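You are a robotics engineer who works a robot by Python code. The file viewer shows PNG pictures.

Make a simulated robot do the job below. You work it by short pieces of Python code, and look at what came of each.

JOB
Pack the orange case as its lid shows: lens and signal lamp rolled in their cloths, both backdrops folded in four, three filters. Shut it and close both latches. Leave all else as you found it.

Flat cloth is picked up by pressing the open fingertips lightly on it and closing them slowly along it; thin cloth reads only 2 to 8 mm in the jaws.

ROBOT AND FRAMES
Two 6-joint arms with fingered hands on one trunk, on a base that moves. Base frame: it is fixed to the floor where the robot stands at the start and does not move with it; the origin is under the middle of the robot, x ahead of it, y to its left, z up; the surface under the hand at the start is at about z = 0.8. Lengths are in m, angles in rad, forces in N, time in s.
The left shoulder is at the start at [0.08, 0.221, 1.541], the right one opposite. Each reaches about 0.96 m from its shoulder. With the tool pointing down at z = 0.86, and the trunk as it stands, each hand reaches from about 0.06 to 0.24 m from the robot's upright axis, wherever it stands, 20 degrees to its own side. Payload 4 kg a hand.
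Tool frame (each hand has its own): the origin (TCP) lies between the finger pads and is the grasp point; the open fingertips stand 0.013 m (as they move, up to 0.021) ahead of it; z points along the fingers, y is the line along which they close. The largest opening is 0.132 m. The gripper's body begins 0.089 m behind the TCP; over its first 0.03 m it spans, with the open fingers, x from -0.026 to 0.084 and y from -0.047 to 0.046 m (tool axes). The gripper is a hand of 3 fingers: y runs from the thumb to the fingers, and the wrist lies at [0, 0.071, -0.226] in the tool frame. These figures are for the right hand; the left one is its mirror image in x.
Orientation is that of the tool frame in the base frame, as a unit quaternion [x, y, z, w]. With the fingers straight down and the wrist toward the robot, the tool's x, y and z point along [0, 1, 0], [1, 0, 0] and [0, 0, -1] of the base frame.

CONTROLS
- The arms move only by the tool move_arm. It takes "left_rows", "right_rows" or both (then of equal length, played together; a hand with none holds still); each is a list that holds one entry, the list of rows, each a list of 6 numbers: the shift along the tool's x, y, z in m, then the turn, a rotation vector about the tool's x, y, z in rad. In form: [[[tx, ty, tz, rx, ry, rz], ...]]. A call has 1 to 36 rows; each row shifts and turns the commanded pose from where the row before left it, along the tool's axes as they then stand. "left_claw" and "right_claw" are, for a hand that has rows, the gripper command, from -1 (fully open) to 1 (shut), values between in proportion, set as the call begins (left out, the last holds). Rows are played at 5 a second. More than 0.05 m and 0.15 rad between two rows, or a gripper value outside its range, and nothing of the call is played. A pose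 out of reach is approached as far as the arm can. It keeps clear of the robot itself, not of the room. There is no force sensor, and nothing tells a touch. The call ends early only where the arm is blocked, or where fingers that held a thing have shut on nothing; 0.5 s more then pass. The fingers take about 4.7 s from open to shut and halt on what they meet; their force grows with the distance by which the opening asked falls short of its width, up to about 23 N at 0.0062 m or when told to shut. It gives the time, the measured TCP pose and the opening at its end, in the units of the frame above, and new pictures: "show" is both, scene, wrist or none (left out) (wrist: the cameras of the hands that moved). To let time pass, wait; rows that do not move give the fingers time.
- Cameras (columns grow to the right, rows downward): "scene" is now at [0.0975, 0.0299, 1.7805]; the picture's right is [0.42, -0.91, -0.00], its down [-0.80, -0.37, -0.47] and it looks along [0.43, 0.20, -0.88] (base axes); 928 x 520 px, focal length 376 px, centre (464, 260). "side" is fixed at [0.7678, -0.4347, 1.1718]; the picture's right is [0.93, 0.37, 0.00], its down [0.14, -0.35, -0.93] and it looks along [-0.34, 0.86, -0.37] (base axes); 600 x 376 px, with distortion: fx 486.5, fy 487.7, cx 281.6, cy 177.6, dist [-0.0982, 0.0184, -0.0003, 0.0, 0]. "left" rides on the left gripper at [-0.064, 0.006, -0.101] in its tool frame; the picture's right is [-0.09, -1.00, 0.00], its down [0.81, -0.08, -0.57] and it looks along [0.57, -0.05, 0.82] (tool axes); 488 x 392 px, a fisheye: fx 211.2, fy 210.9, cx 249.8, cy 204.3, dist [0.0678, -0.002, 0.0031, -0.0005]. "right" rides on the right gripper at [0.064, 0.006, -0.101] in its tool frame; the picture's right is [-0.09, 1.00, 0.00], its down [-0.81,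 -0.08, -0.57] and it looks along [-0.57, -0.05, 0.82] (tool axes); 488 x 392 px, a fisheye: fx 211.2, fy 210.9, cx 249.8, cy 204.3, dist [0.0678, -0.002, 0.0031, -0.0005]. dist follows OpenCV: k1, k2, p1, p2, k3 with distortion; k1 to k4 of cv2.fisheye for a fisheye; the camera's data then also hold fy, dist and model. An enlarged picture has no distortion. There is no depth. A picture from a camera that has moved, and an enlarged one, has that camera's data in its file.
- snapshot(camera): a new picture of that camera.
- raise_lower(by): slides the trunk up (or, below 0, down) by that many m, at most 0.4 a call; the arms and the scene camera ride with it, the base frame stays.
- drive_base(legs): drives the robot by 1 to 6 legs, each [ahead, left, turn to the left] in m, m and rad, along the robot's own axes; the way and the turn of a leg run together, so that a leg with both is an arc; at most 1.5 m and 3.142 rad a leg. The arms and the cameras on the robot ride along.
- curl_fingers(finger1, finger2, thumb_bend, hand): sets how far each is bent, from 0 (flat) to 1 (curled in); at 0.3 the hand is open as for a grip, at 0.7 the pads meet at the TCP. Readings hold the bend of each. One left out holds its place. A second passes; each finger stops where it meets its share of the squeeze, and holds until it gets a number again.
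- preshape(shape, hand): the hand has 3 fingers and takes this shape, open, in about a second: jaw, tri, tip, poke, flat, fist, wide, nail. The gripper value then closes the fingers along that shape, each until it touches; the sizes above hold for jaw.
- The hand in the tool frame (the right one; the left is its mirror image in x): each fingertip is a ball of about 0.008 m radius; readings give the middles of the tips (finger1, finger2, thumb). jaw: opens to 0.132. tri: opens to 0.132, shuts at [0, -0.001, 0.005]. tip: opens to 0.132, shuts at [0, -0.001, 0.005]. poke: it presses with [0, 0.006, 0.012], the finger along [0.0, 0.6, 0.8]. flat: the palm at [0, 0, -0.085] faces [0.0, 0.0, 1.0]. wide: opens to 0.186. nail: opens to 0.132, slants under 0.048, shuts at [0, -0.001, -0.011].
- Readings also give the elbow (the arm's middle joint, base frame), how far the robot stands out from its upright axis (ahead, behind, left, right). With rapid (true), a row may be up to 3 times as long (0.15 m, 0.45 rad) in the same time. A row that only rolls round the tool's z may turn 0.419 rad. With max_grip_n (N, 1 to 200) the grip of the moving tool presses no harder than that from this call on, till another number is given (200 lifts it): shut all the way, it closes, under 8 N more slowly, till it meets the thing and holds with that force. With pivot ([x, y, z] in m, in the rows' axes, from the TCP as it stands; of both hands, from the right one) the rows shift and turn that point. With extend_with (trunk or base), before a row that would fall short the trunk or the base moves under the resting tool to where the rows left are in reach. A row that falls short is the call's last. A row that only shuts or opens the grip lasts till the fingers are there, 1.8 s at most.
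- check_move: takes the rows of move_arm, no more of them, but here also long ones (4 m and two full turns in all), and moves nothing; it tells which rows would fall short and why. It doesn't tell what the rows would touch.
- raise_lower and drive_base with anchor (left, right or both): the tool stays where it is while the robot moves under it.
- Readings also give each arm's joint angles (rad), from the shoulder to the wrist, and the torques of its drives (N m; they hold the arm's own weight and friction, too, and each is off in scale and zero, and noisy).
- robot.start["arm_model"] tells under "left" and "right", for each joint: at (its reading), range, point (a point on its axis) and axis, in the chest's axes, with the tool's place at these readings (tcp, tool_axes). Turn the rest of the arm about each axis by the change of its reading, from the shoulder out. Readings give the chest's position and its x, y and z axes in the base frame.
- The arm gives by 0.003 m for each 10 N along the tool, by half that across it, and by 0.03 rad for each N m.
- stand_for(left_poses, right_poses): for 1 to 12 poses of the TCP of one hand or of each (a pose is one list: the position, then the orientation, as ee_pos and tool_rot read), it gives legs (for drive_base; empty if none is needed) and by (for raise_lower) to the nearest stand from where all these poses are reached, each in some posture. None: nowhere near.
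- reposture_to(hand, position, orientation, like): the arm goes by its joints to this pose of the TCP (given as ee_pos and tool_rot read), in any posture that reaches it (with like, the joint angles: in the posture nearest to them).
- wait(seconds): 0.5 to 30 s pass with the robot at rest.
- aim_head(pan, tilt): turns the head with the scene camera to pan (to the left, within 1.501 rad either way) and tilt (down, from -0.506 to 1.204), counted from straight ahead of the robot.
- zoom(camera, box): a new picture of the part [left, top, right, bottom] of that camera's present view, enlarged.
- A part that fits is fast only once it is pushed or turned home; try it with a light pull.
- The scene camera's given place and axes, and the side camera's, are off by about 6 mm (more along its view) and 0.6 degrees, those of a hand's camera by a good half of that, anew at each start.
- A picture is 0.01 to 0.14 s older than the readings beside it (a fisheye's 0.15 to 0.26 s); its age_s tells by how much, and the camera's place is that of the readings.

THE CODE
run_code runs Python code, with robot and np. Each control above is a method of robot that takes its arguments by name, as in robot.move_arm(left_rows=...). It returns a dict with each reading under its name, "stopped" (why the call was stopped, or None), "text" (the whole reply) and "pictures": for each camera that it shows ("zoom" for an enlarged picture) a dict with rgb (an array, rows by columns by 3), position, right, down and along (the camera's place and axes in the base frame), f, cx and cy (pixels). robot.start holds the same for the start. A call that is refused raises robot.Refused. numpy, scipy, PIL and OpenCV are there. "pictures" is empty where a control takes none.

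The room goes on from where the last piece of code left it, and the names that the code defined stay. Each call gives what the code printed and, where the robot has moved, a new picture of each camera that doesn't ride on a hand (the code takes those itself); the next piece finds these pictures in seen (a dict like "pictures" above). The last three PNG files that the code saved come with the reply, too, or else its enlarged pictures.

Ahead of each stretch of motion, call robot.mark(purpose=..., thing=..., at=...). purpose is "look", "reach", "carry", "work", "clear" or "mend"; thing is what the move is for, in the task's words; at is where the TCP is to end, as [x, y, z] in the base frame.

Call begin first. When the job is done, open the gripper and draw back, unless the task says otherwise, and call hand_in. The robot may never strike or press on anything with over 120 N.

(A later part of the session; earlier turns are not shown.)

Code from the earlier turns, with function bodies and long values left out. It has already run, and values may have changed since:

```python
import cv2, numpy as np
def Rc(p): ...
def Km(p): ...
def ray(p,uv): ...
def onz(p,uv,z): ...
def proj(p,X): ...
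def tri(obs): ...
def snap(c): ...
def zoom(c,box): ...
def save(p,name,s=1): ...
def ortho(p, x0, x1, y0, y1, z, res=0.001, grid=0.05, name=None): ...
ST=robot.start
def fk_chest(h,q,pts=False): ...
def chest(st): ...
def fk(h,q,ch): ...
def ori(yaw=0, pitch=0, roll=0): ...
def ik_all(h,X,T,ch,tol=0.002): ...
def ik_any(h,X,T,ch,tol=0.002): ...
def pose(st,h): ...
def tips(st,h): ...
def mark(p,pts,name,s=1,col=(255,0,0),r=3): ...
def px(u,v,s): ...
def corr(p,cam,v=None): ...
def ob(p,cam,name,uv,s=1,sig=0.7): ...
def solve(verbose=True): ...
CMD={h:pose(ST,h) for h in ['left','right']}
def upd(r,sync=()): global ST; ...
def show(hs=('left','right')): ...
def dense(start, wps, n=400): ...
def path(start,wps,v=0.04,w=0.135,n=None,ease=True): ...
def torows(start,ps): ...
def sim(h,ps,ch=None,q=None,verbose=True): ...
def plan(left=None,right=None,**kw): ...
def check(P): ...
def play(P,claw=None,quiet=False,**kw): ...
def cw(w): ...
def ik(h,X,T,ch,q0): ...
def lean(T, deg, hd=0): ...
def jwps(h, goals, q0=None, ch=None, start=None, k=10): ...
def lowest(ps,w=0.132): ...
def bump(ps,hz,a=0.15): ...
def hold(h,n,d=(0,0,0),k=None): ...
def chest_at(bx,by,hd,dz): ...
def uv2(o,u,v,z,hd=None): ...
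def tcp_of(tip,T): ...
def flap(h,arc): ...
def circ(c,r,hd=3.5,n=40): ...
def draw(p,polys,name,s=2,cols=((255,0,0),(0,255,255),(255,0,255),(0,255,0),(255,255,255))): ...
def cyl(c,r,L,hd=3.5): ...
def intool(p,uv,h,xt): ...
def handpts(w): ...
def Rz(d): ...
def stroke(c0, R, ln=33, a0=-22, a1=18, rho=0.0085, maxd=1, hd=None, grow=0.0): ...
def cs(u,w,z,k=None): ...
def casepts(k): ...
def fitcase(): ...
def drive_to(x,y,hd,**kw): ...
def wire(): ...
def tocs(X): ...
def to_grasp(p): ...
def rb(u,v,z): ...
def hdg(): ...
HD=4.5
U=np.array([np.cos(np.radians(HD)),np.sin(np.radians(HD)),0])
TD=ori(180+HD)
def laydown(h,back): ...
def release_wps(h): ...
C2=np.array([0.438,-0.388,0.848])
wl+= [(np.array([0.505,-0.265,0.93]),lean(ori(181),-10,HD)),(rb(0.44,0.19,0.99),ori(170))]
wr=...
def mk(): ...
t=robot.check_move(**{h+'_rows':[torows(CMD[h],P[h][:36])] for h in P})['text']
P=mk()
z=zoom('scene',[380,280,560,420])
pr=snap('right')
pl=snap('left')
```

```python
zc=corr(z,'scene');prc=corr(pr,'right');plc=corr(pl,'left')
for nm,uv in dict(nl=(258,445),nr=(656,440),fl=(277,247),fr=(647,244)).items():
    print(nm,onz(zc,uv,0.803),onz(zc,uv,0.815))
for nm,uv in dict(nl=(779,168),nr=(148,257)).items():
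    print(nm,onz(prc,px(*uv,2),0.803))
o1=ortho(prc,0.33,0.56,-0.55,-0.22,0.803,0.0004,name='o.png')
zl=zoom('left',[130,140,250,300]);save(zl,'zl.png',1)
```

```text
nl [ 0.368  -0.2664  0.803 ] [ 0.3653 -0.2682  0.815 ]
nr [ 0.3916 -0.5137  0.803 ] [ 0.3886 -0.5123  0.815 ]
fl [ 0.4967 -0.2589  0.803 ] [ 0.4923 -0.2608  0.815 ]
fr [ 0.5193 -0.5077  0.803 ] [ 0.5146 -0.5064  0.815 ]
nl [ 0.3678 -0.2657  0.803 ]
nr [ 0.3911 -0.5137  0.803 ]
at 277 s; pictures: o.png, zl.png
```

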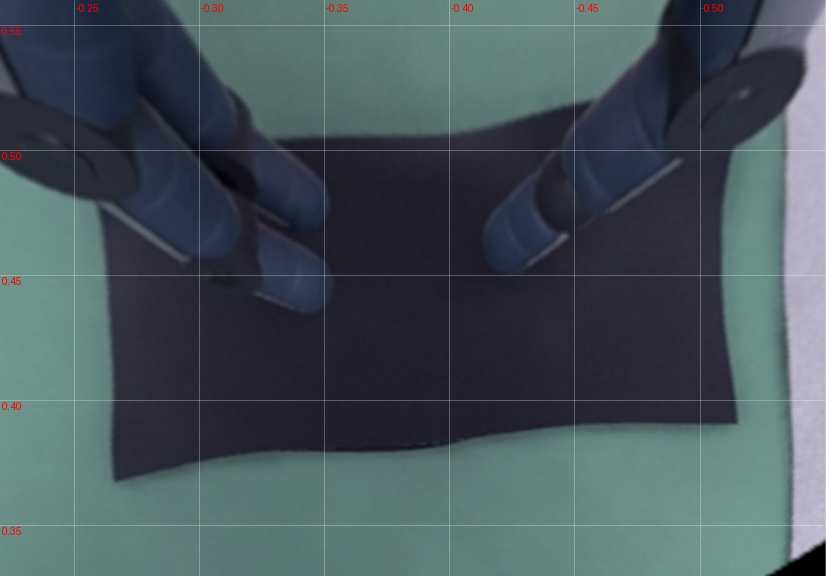

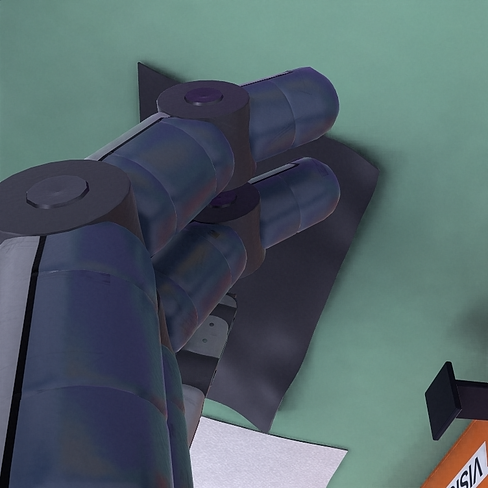

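```python
G=np.array([0.442,-0.3868,0.815]);TG=ori(95.3)
P=plan(right=[(G+[0,0,0.012],ori(95.3,1)),(G,TG)],v=0.012,w=0.06)
sim('right',P['right'])
robot.mark(purpose='reach',thing='black backdrop',at=G.tolist())
play(P)
print(ST['right_joint torques'],tips(ST,'right'))
robot.mark(purpose='work',thing='black backdrop',at=G.tolist())
play({'right':hold('right',10,(0,0,-0.001))},claw=1,max_grip_n=15)
print(ST['right_joint torques'],tips(ST,'right'))
z=zoom('scene',[380,280,560,420]);save(z,'z.png',1)
pr=snap('right');save(pr,'r.png',2)
zl=zoom('left',[130,140,250,300]);save(zl,'zl.png',1.5)
```

```text
right 5 rows; max err 0.0000 at 1 
 qmin [-0.74  0.06  0.    1.39 -0.54 -2.   -0.99] qmax [-0.7   0.12  0.    1.58 -0.48 -1.97 -0.93] 
 qend [-0.74  0.12  0.    1.39 -0.54 -1.97 -0.93] lowest elbow [ 0.19 -0.59  1.09]
right X [ 0.443  -0.3877  0.8163] err mm [ 1.  -0.9  1.3] rot err [ 0.004  0.    -0.002] w 0.0424 q [-0.744, 0.112, 0.0, 1.41, -0.541, -1.974, -0.932]
t 278.1 stopped None chest [0.0555, -0.4139, 1.4655] base [0.0518, -0.4156, 0.084]
[-0.69, 10.25, 0.39, 4.93, -0.35, -0.28, -0.12] [[ 0.4282 -0.3593  0.8102]
 [ 0.4528 -0.3582  0.8105]
 [ 0.4451 -0.419   0.812 ]]
right X [ 0.4434 -0.3869  0.8169] err mm [ 1.4 -0.1  2.9] rot err [ 0.006  0.    -0.002] w 0.0 q [-0.744, 0.113, 0.0, 1.41, -0.539, -1.974, -0.932]
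t 282.3 stopped None chest [0.055, -0.4137, 1.4655] base [0.0518, -0.4156, 0.084]
[-0.03, 7.86, 0.38, 3.66, -0.36, -0.26, -0.13] [[ 0.431  -0.3825  0.8108]
 [ 0.4553 -0.3803  0.8116]
 [ 0.4439 -0.3952  0.8123]]
at 282 s; pictures: scene, side, z.png, r.png, zl.png
```

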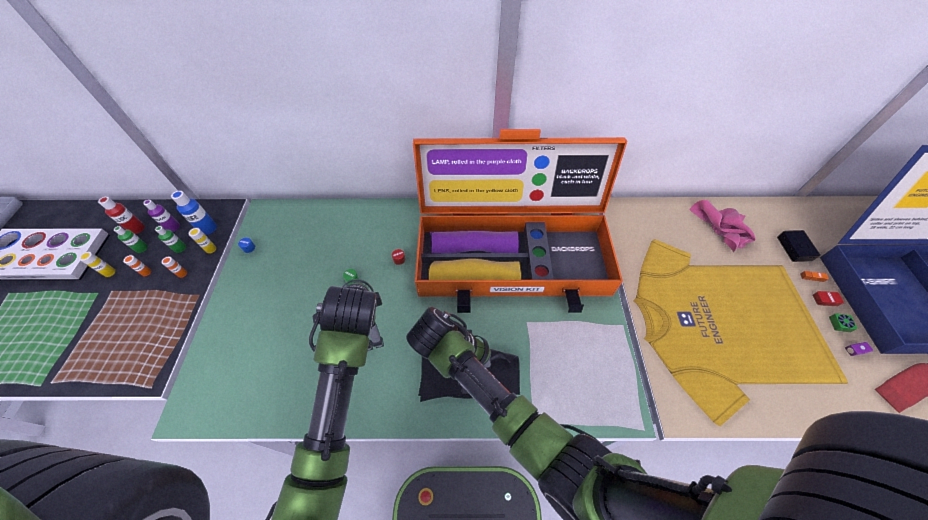

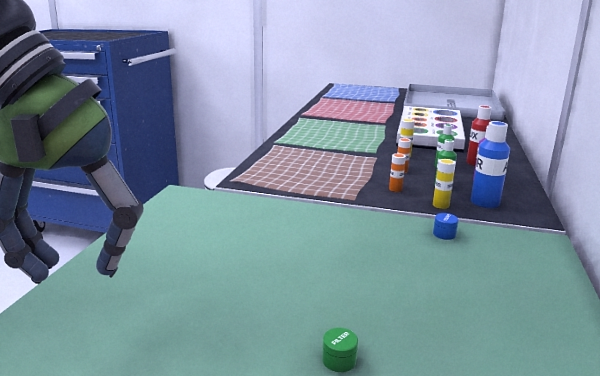

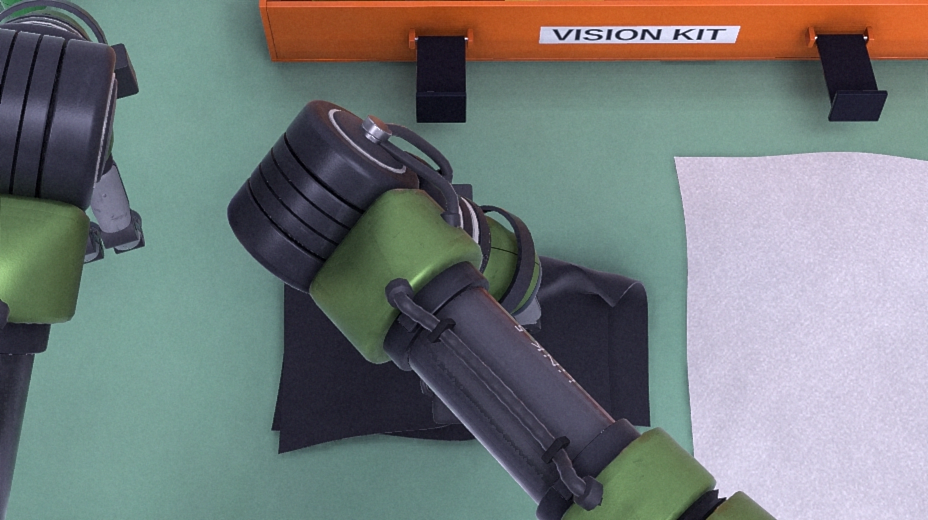

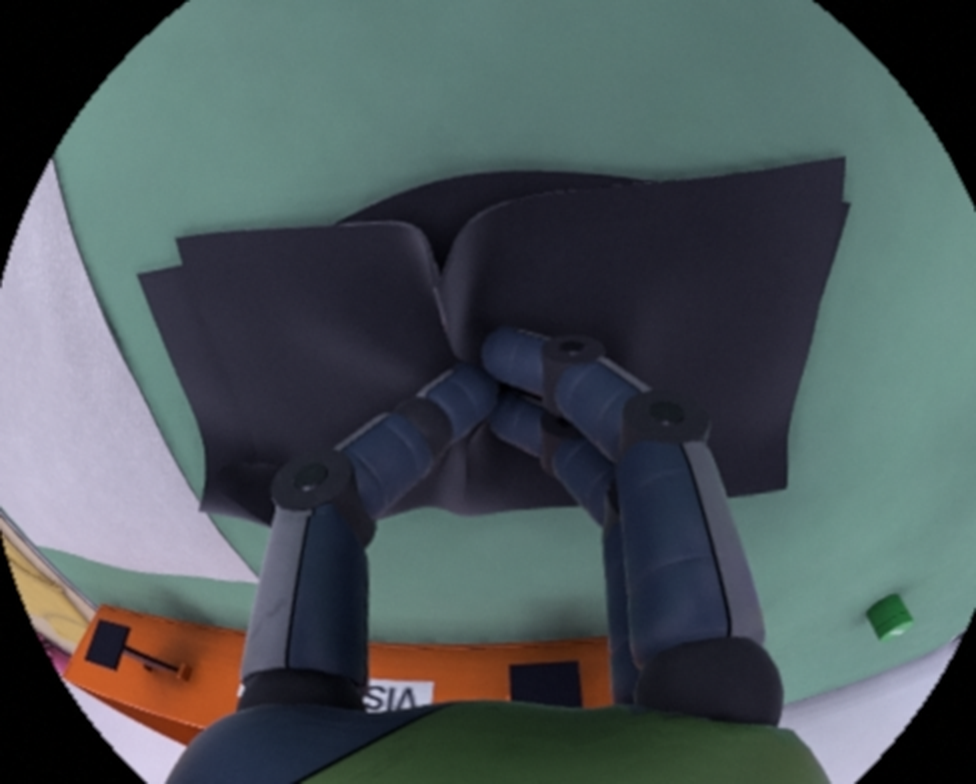

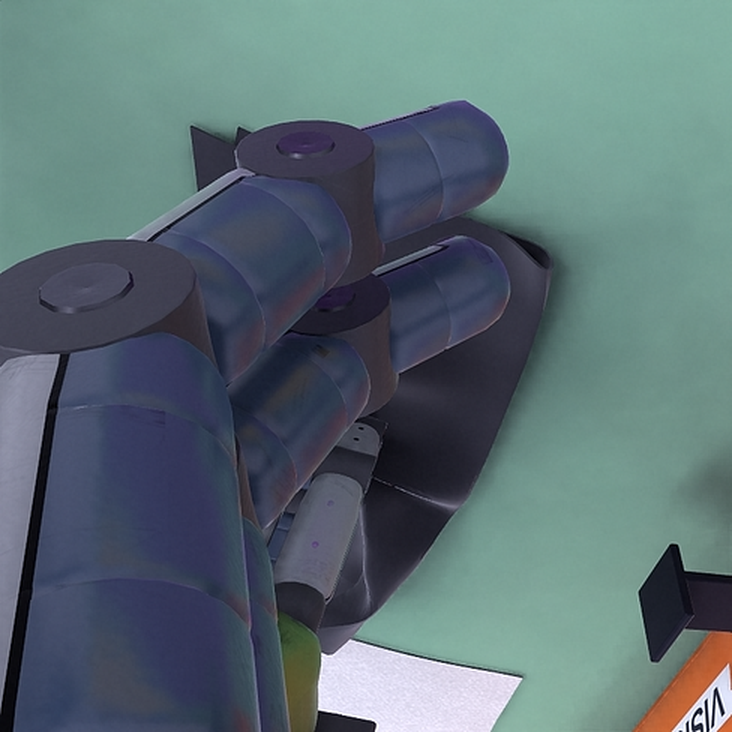

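```python
zc=corr(z,'scene');prc=corr(pr,'right')
for nm,uv in dict(top_nl=(845,157),bot_nl=(850,203),top_nr=(177,239),bot_nr=(138,275),fl=(788,488),fr=(201,511)).items():
    print(nm,onz(prc,px(*uv,2),0.803).round(4))
o1=ortho(prc,0.33,0.56,-0.55,-0.22,0.803,0.0004,name='o.png')
zr=zoom('right',[170,80,330,270]);a=zr['rgb'].astype(float);a=np.clip((a/255)**0.55*255,0,255).astype(np.uint8);save(a,'zr.png',2)
zl=zoom('left',[160,190,240,290]);a=zl['rgb'].astype(float);a=np.clip((a/255)**0.6*255,0,255).astype(np.uint8);save(a,'zl.png',1.8)
```

```text
top_nl [ 0.3634 -0.2798  0.803 ]
bot_nl [ 0.377  -0.2736  0.803 ]
top_nr [ 0.39   -0.4867  0.803 ]
bot_nr [ 0.3996 -0.5089  0.803 ]
fl [ 0.5018 -0.2491  0.803 ]
fr [ 0.5194 -0.5355  0.803 ]
at 282 s; pictures: o.png, zr.png, zl.png
```

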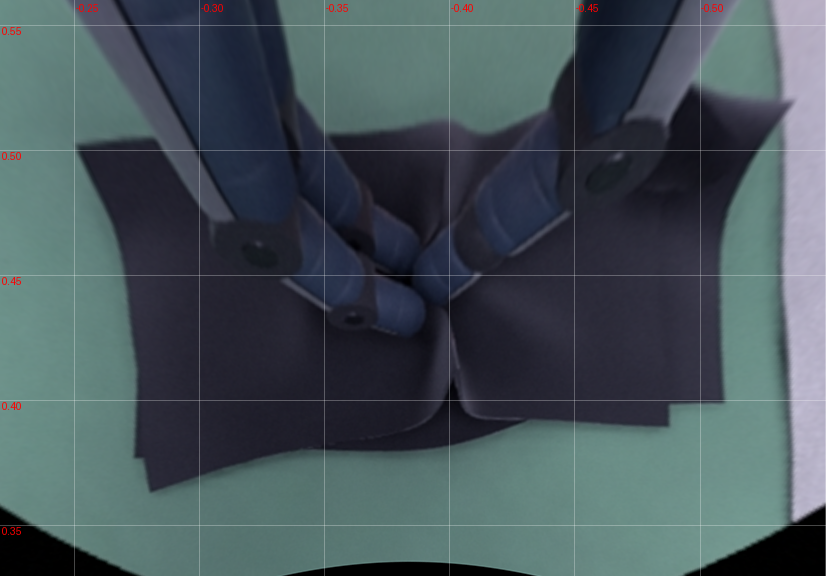

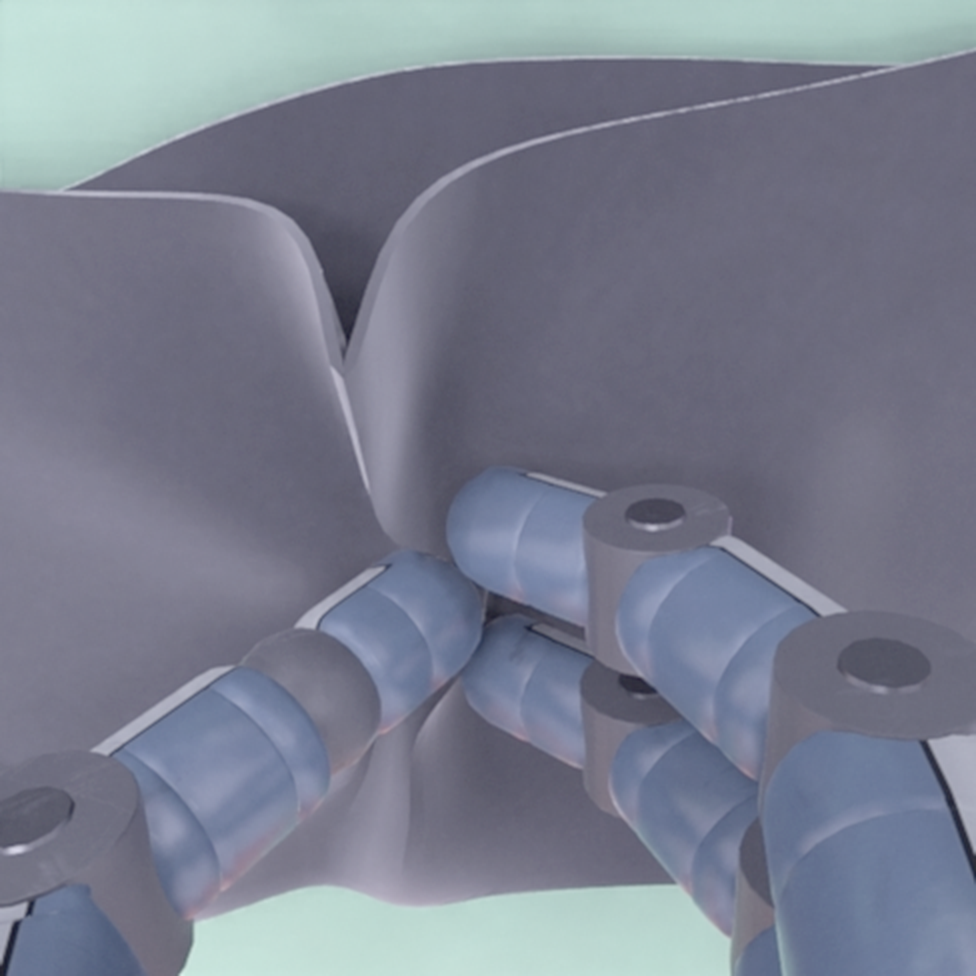

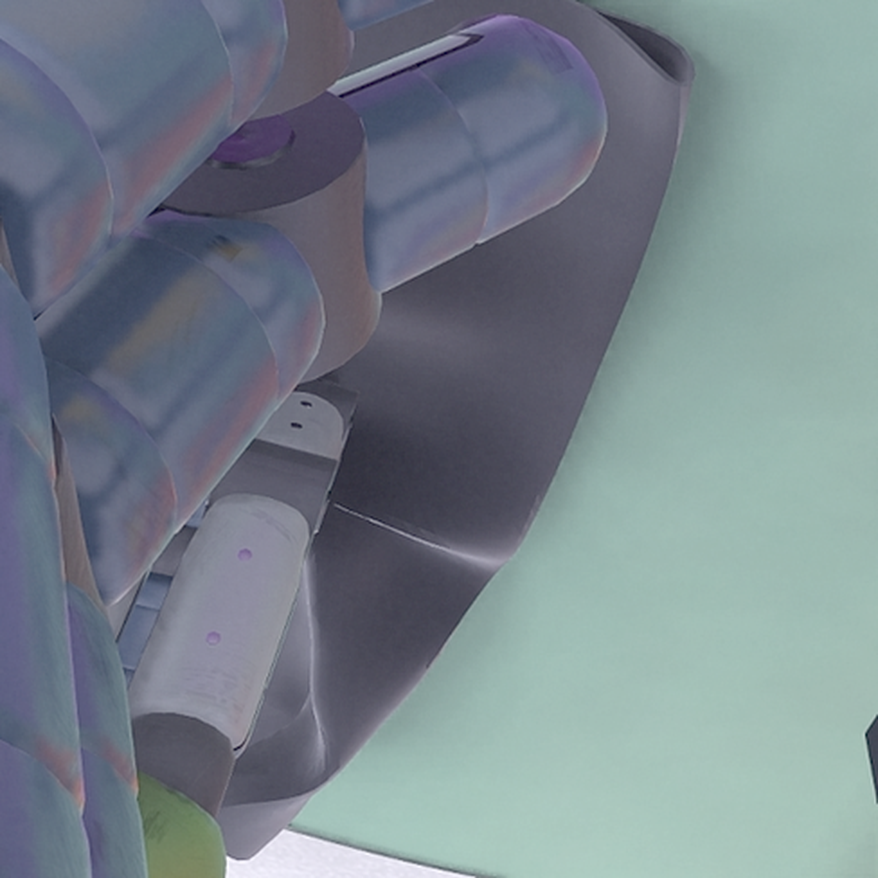

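```python
robot.mark(purpose='mend',thing='black backdrop',at=G.tolist())
play({'right':hold('right',9,(0,0,0.001))},claw=cw(0.043))
print(tips(ST,'right'))
z=zoom('scene',[380,280,560,420]);save(z,'z.png',1)
pr=snap('right');save(pr,'r.png',2)
zl=zoom('left',[130,140,250,300]);a=zl['rgb'].astype(float);a=np.clip((a/255)**0.6*255,0,255).astype(np.uint8);save(a,'zl.png',1.8)
```

```text
right X [ 0.4431 -0.3877  0.8159] err mm [ 1.1 -0.9  0.9] rot err [ 0.004  0.    -0.002] w 0.046 q [-0.744, 0.112, 0.0, 1.408, -0.541, -1.972, -0.932]
t 285.3 stopped None chest [0.0555, -0.4139, 1.4655] base [0.0518, -0.4156, 0.084]
[[ 0.4284 -0.3578  0.8116]
 [ 0.4519 -0.3554  0.811 ]
 [ 0.4454 -0.4201  0.8118]]
at 285 s; pictures: scene, side, z.png, r.png, zl.png
```

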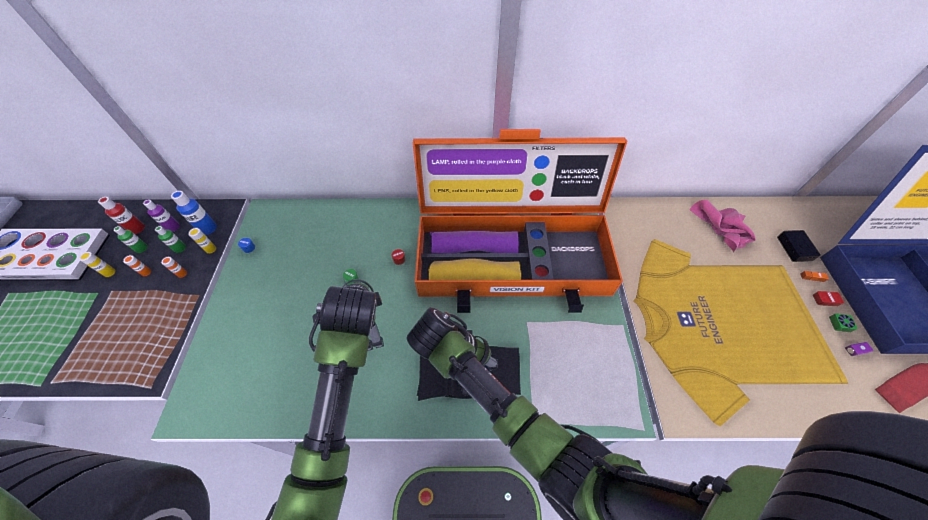

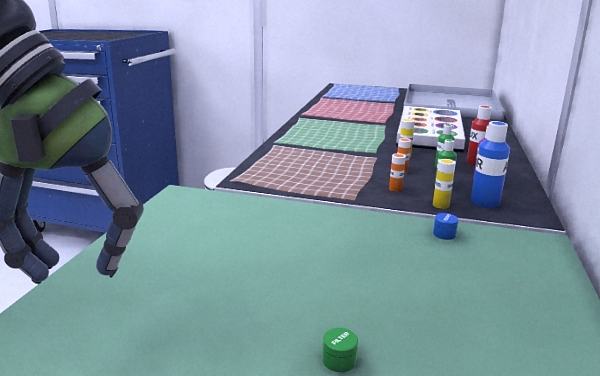

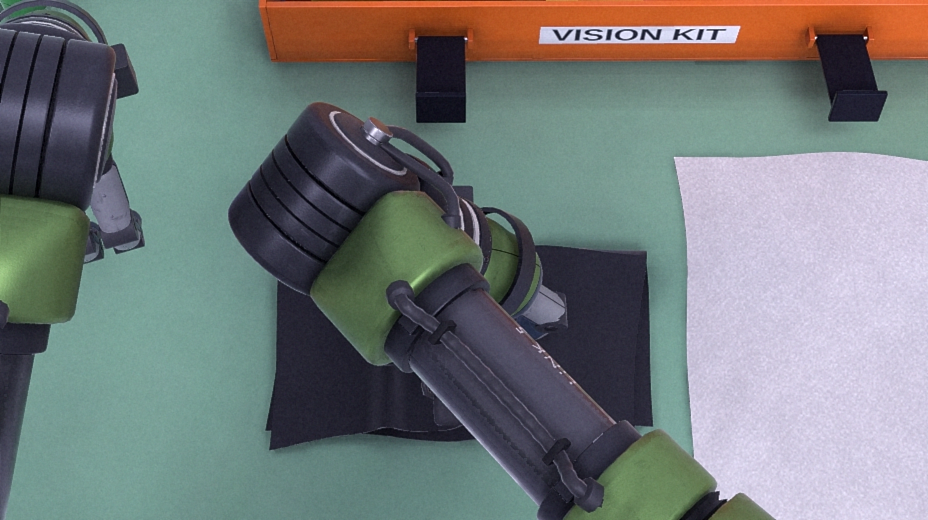

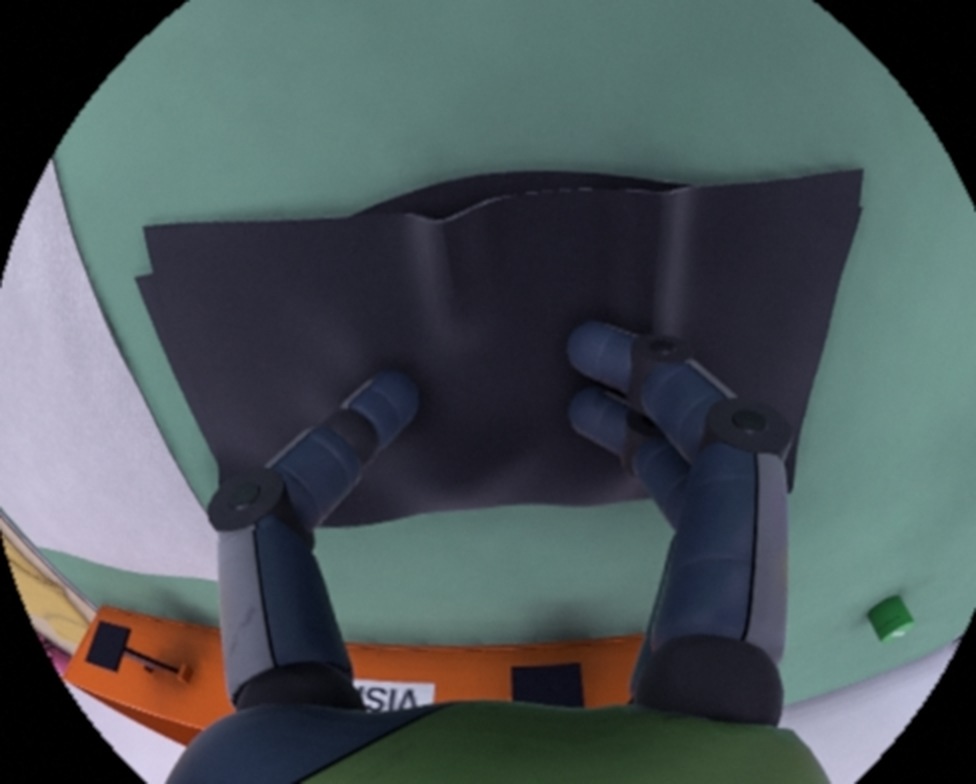

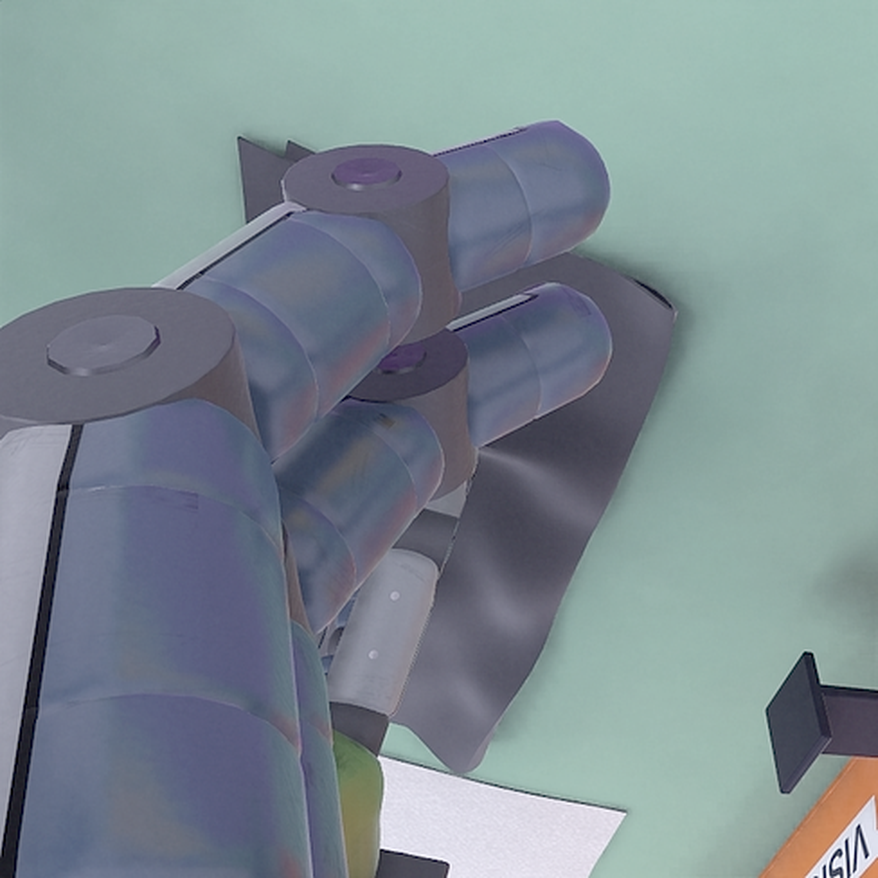

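```python
zz=zoom('scene',[470,330,550,410]);zc=corr(zz,'scene')
def gam(a,g=0.55): return np.clip((np.asarray(a).astype(float)/255)**g*255,0,255).astype(np.uint8)
zc['rgb']=gam(zc['rgb'])
ortho(zc,0.36,0.54,-0.57,-0.44,0.803,0.0002,grid=0.01,name='o.png')
prc=corr(pr,'right');prc['rgb']=gam(prc['rgb'])
ortho(prc,0.36,0.54,-0.57,-0.44,0.803,0.0002,grid=0.01,name='o2.png')
print(ori(95.3,4))
```

```text
[[-0.9957 -0.0921 -0.0064]
 [-0.0924  0.9933  0.0695]
 [ 0.      0.0698 -0.9976]]
at 285 s; pictures: o.png, o2.png
```

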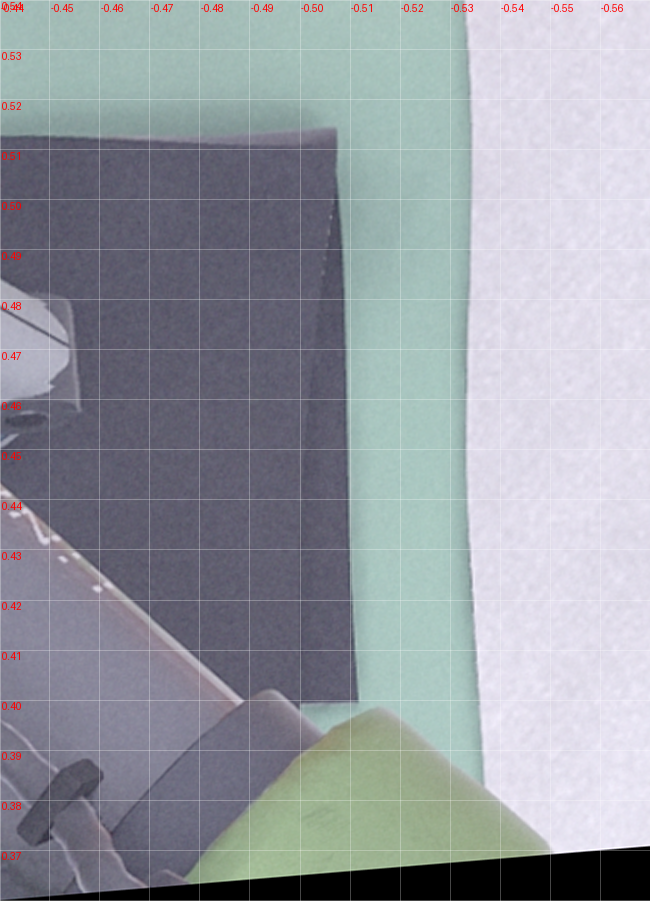

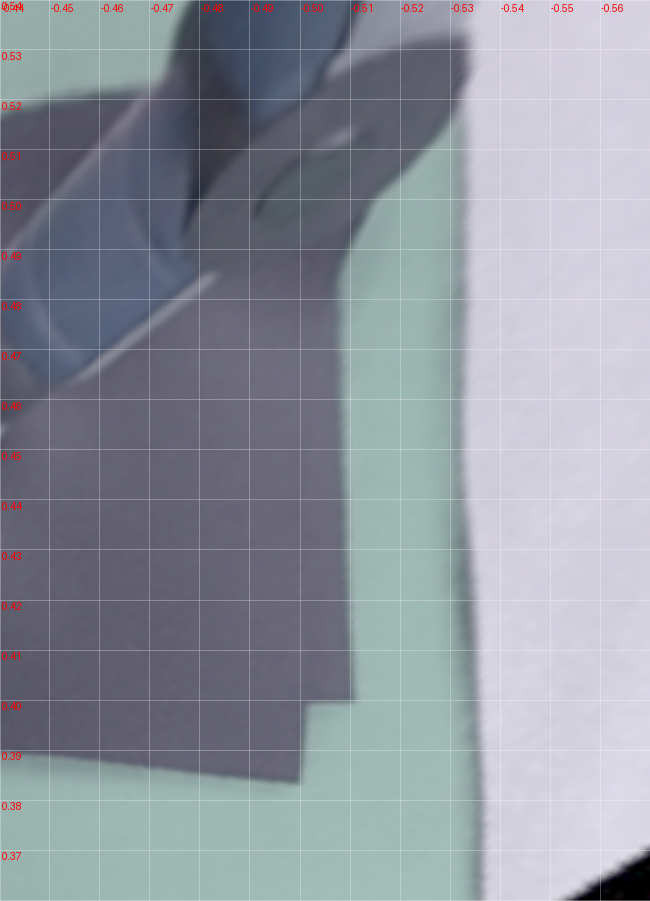

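```python
E0=np.array([0.443,-0.4875,0.8137])
YW=92.5
X,T=CMD['right']
P=plan(right=[(X+[0,-0.004,0.012],ori(95,3)),(np.array([0.442,-0.435,0.834]),ori(94,7)),(E0+[0,0.003,0.014],ori(YW,6))],v=0.025,w=0.1)
sim('right',P['right'])
t=robot.check_move(right_rows=[torows(CMD['right'],P['right'])])['text'];print(t[:200])
assert t.startswith('every')
robot.mark(purpose='mend',thing='black backdrop',at=E0.tolist())
play(P)
print(tips(ST,'right'))
pr=snap('right');save(gam(pr['rgb'],0.7),'r.png',2)
prc=corr(pr,'right');prc['rgb']=gam(prc['rgb'])
ortho(prc,0.36,0.54,-0.57,-0.42,0.803,0.0002,grid=0.01,name='o2.png')
```

```text
right 6 rows; max err 0.0000 at 2 
 qmin [-0.72 -0.09  0.    1.46 -0.53 -1.97 -1.13] qmax [-0.5   0.1   0.    1.68 -0.5  -1.88 -0.96] 
 qend [-0.5  -0.09  0.    1.68 -0.53 -1.88 -1.13] lowest elbow [ 0.15 -0.63  1.09]
every row is in reach
right fingertips at the last pose, as now bent (base frame): [[0.431, -0.455, 0.827], [0.455, -0.454, 0.827], [0.446, -0.518, 0.821]]
right X [ 0.444  -0.4855  0.8287] err mm [ 1. -1.  1.] rot err [0.001 0.002 0.001] w 0.0432 q [-0.492, -0.096, 0.0, 1.696, -0.529, -1.885, -1.131]
t 287.1 stopped None chest [0.0553, -0.4145, 1.4655] base [0.0518, -0.4155, 0.084]
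[[ 0.4306 -0.4555  0.8267]
 [ 0.4555 -0.455   0.8264]
 [ 0.4451 -0.5148  0.8213]]
at 287 s; pictures: scene, side, r.png, o2.png
```

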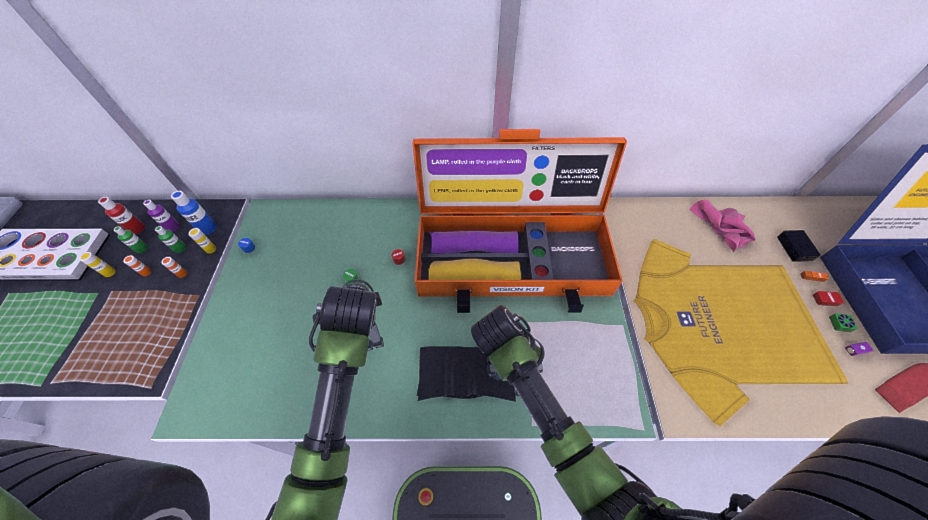

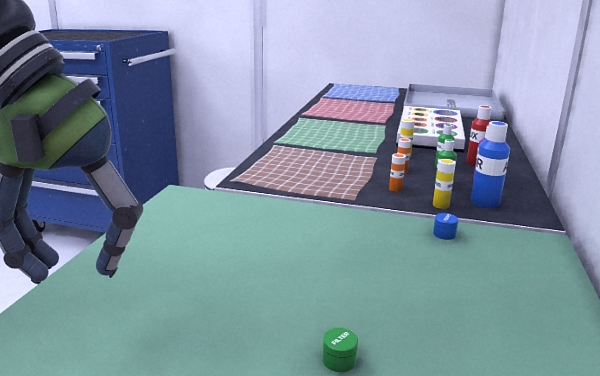

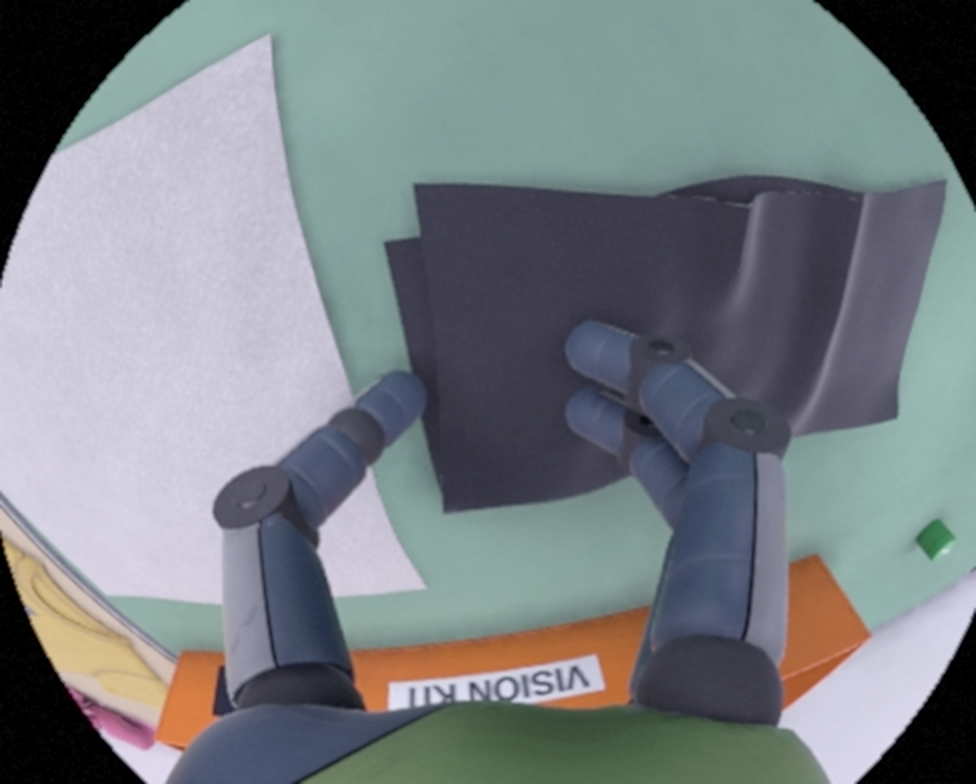

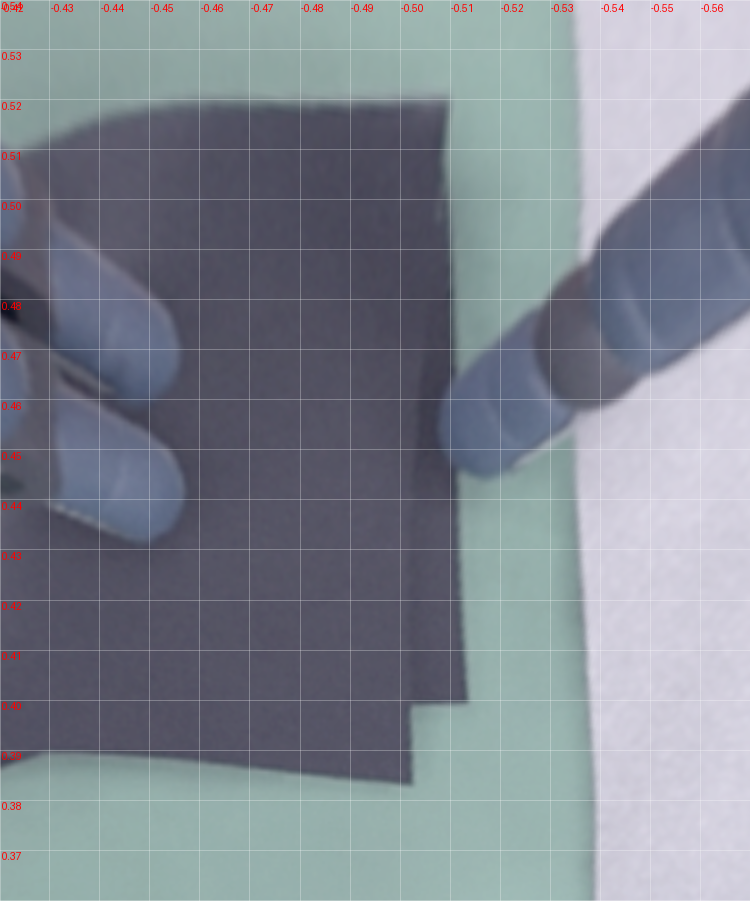

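```python
E0=np.array([0.442,-0.4905,0.8137]);E1=E0+[0.013,0,0]
P=plan(right=[(E0+[0,0,0.004],ori(YW,4.5)),(E0,ori(YW,4))],v=0.008,w=0.06)
P['right']+= [(E0,ori(YW,4))]+path((E0,ori(YW,4)),[(E1,ori(YW,4))],v=0.005)
robot.mark(purpose='mend',thing='black backdrop',at=E1.tolist())
play(P)
print(tips(ST,'right'),ST['right_joint torques'])
pr=snap('right');save(gam(pr['rgb'],0.7),'r.png',2)
prc=corr(pr,'right');prc['rgb']=gam(prc['rgb'])
ortho(prc,0.36,0.54,-0.57,-0.42,0.803,0.0002,grid=0.01,name='o2.png')
```

```text
right X [ 0.4556 -0.4913  0.8162] err mm [ 0.6 -0.8  2.5] rot err [-0.008 -0.002 -0.002] w 0.0436 q [-0.485, -0.061, 0.0, 1.618, -0.565, -1.861, -1.122]
t 289.2 stopped None chest [0.0545, -0.4141, 1.4655] base [0.0518, -0.4155, 0.084]
[[ 0.4422 -0.4614  0.8129]
 [ 0.4671 -0.4609  0.8127]
 [ 0.4566 -0.5209  0.8101]] [0.28, 7.14, 0.46, 4.31, -0.48, 0.45, -0.01]
at 289 s; pictures: scene, side, r.png, o2.png
```

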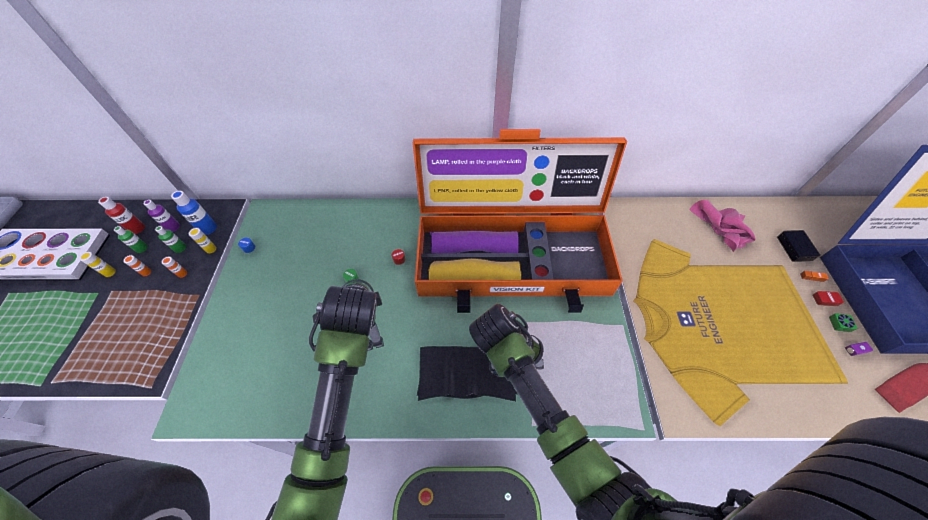

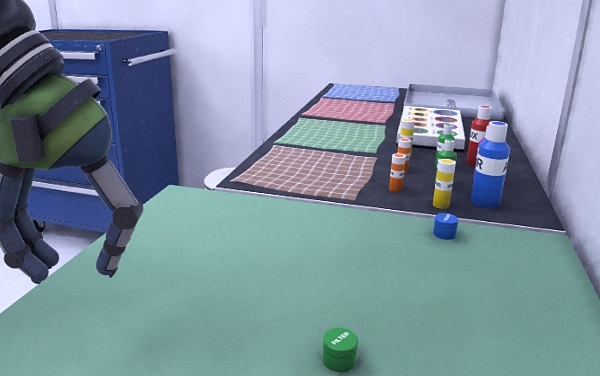

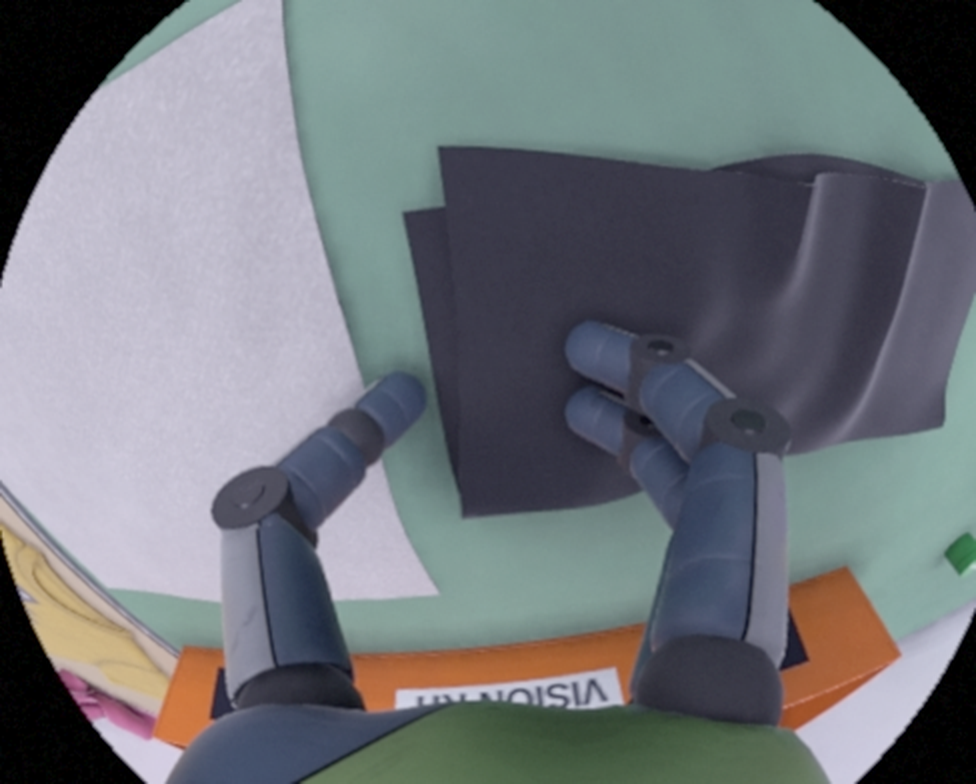

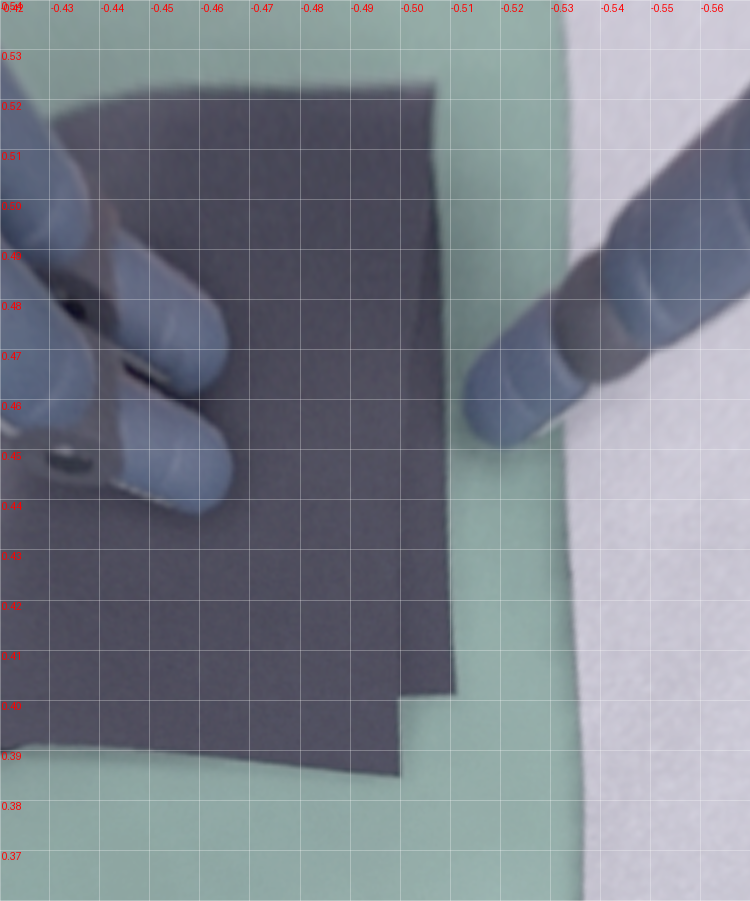

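```python
E2=E1+[0.010,0,-0.0003]
P={'right':[(E1+[0,0,-0.0003],ori(YW,1.3))]*2+path((E1+[0,0,-0.0003],ori(YW,1.3)),[(E2,ori(YW,1.3))],v=0.005)}
robot.mark(purpose='mend',thing='black backdrop',at=E2.tolist())
play(P)
print(tips(ST,'right'),ST['right_joint torques'])
pr=snap('right');save(gam(pr['rgb'],0.7),'r.png',2)
prc=corr(pr,'right');prc['rgb']=gam(prc['rgb'])
ortho(prc,0.36,0.54,-0.57,-0.42,0.803,0.0002,grid=0.01,name='o2.png')
```

```text
right X [ 0.4657 -0.4915  0.8155] err mm [ 0.7 -1.   2.1] rot err [-0.001 -0.002 -0.004] w 0.0424 q [-0.492, -0.024, 0.0, 1.569, -0.599, -1.873, -1.121]
t 290.7 stopped None chest [0.0546, -0.4142, 1.4655] base [0.0518, -0.4156, 0.084]
[[ 0.4531 -0.463   0.8108]
 [ 0.4765 -0.4618  0.8107]
 [ 0.4672 -0.5228  0.8103]] [-0.4, 8.07, 0.44, 4.58, -0.48, 0.32, 0.07]
at 291 s; pictures: scene, side, r.png, o2.png
```

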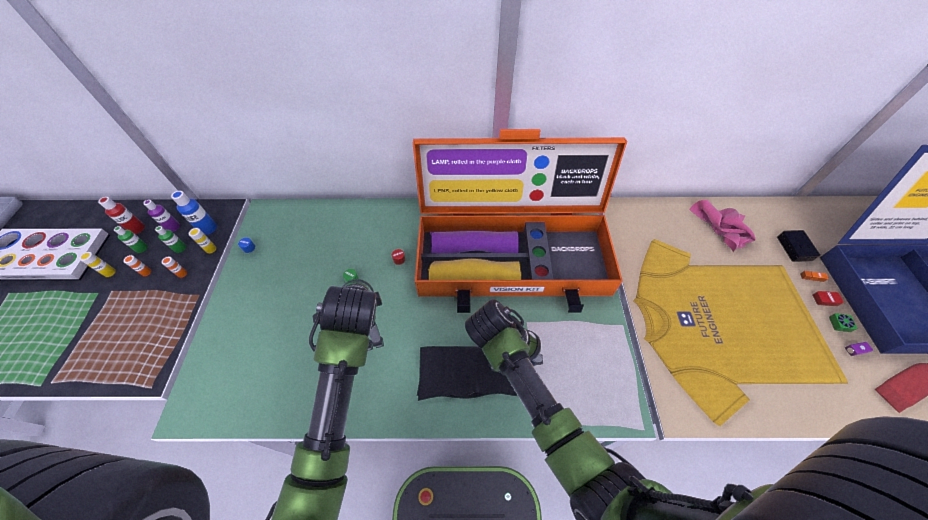

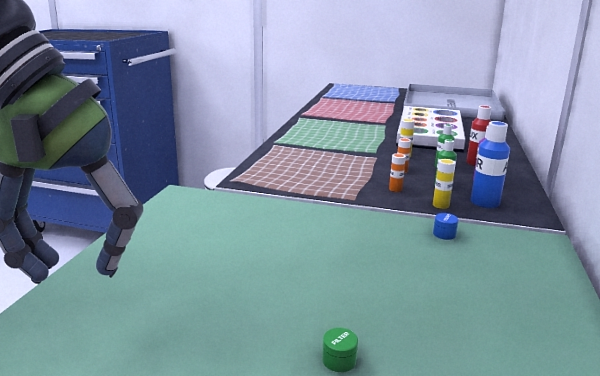

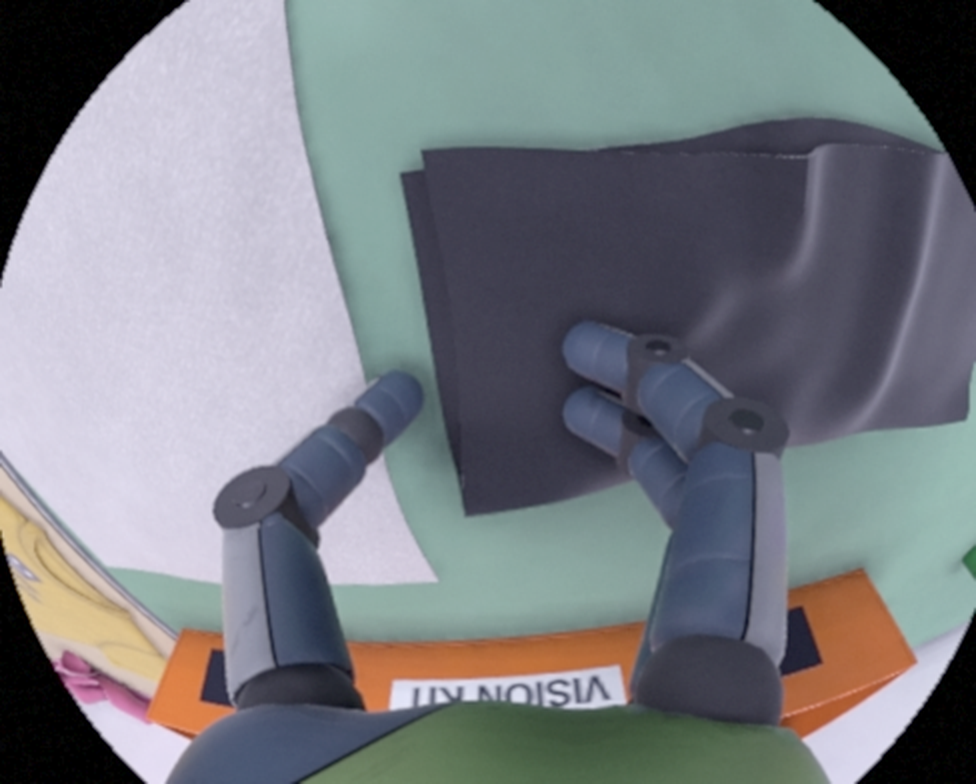

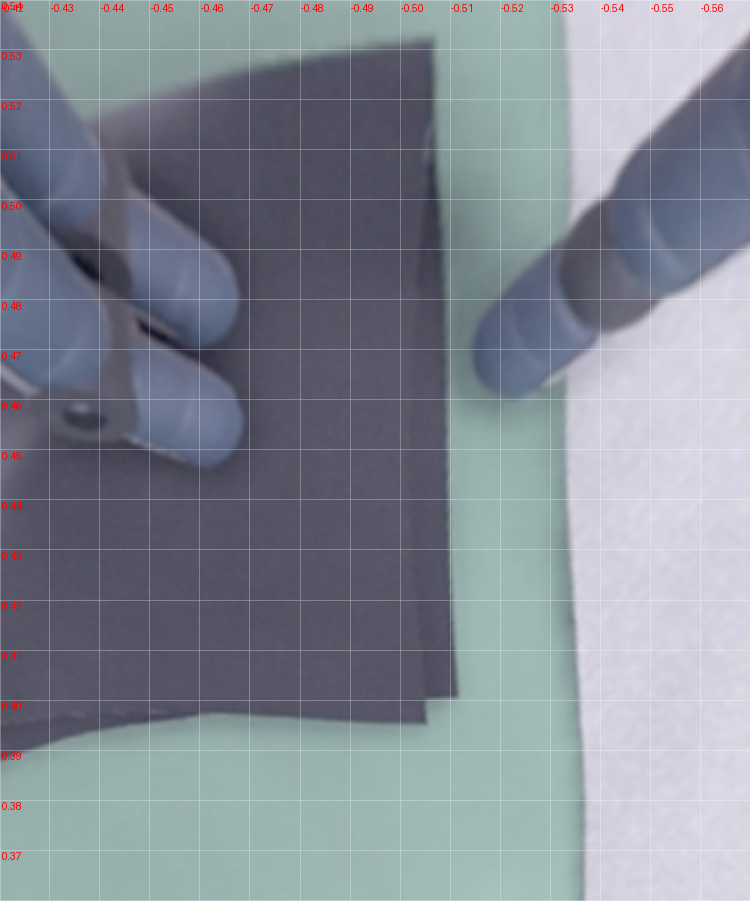

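```python
def edgeclose(h,yaw,shift,n=8,p0=1.3,p1=5,extra=3):
    X,T=CMD[h];d=ori(yaw)[:,1]
    out=[(X+d*shift*(i+1)/n,ori(yaw,p0+(p1-p0)*((i+1)/n)**2)) for i in range(n)]
    return out+[out[-1]]*extra
robot.mark(purpose='work',thing='black backdrop',at=(E2+[0,0.016,0]).tolist())
play({'right':edgeclose('right',YW,0.016)},claw=1,max_grip_n=15)
print(tips(ST,'right'),ST['right_joint torques'])
pr=snap('right');save(gam(pr['rgb'],0.7),'r.png',2)
zr=zoom('right',[170,60,330,270]);save(gam(zr['rgb']),'zr.png',2)
z=zoom('scene',[400,300,560,420]);save(gam(z['rgb'],0.7),'z.png',1)
```

```text
right X [ 0.4655 -0.4756  0.8161] err mm [ 1.2 -1.1  2.7] rot err [-0.003  0.     0.   ] w 0.0 q [-0.496, -0.023, 0.0, 1.58, -0.543, -1.859, -1.11]
t 293.2 stopped None chest [0.055, -0.4143, 1.4655] base [0.0518, -0.4155, 0.084]
[[ 0.4529 -0.4685  0.8103]
 [ 0.4772 -0.4698  0.8102]
 [ 0.4656 -0.4849  0.8098]] [-0.42, 5.92, 0.46, 3.84, -0.14, 0.06, -0.07]
at 293 s; pictures: scene, side, r.png, zr.png, z.png
```

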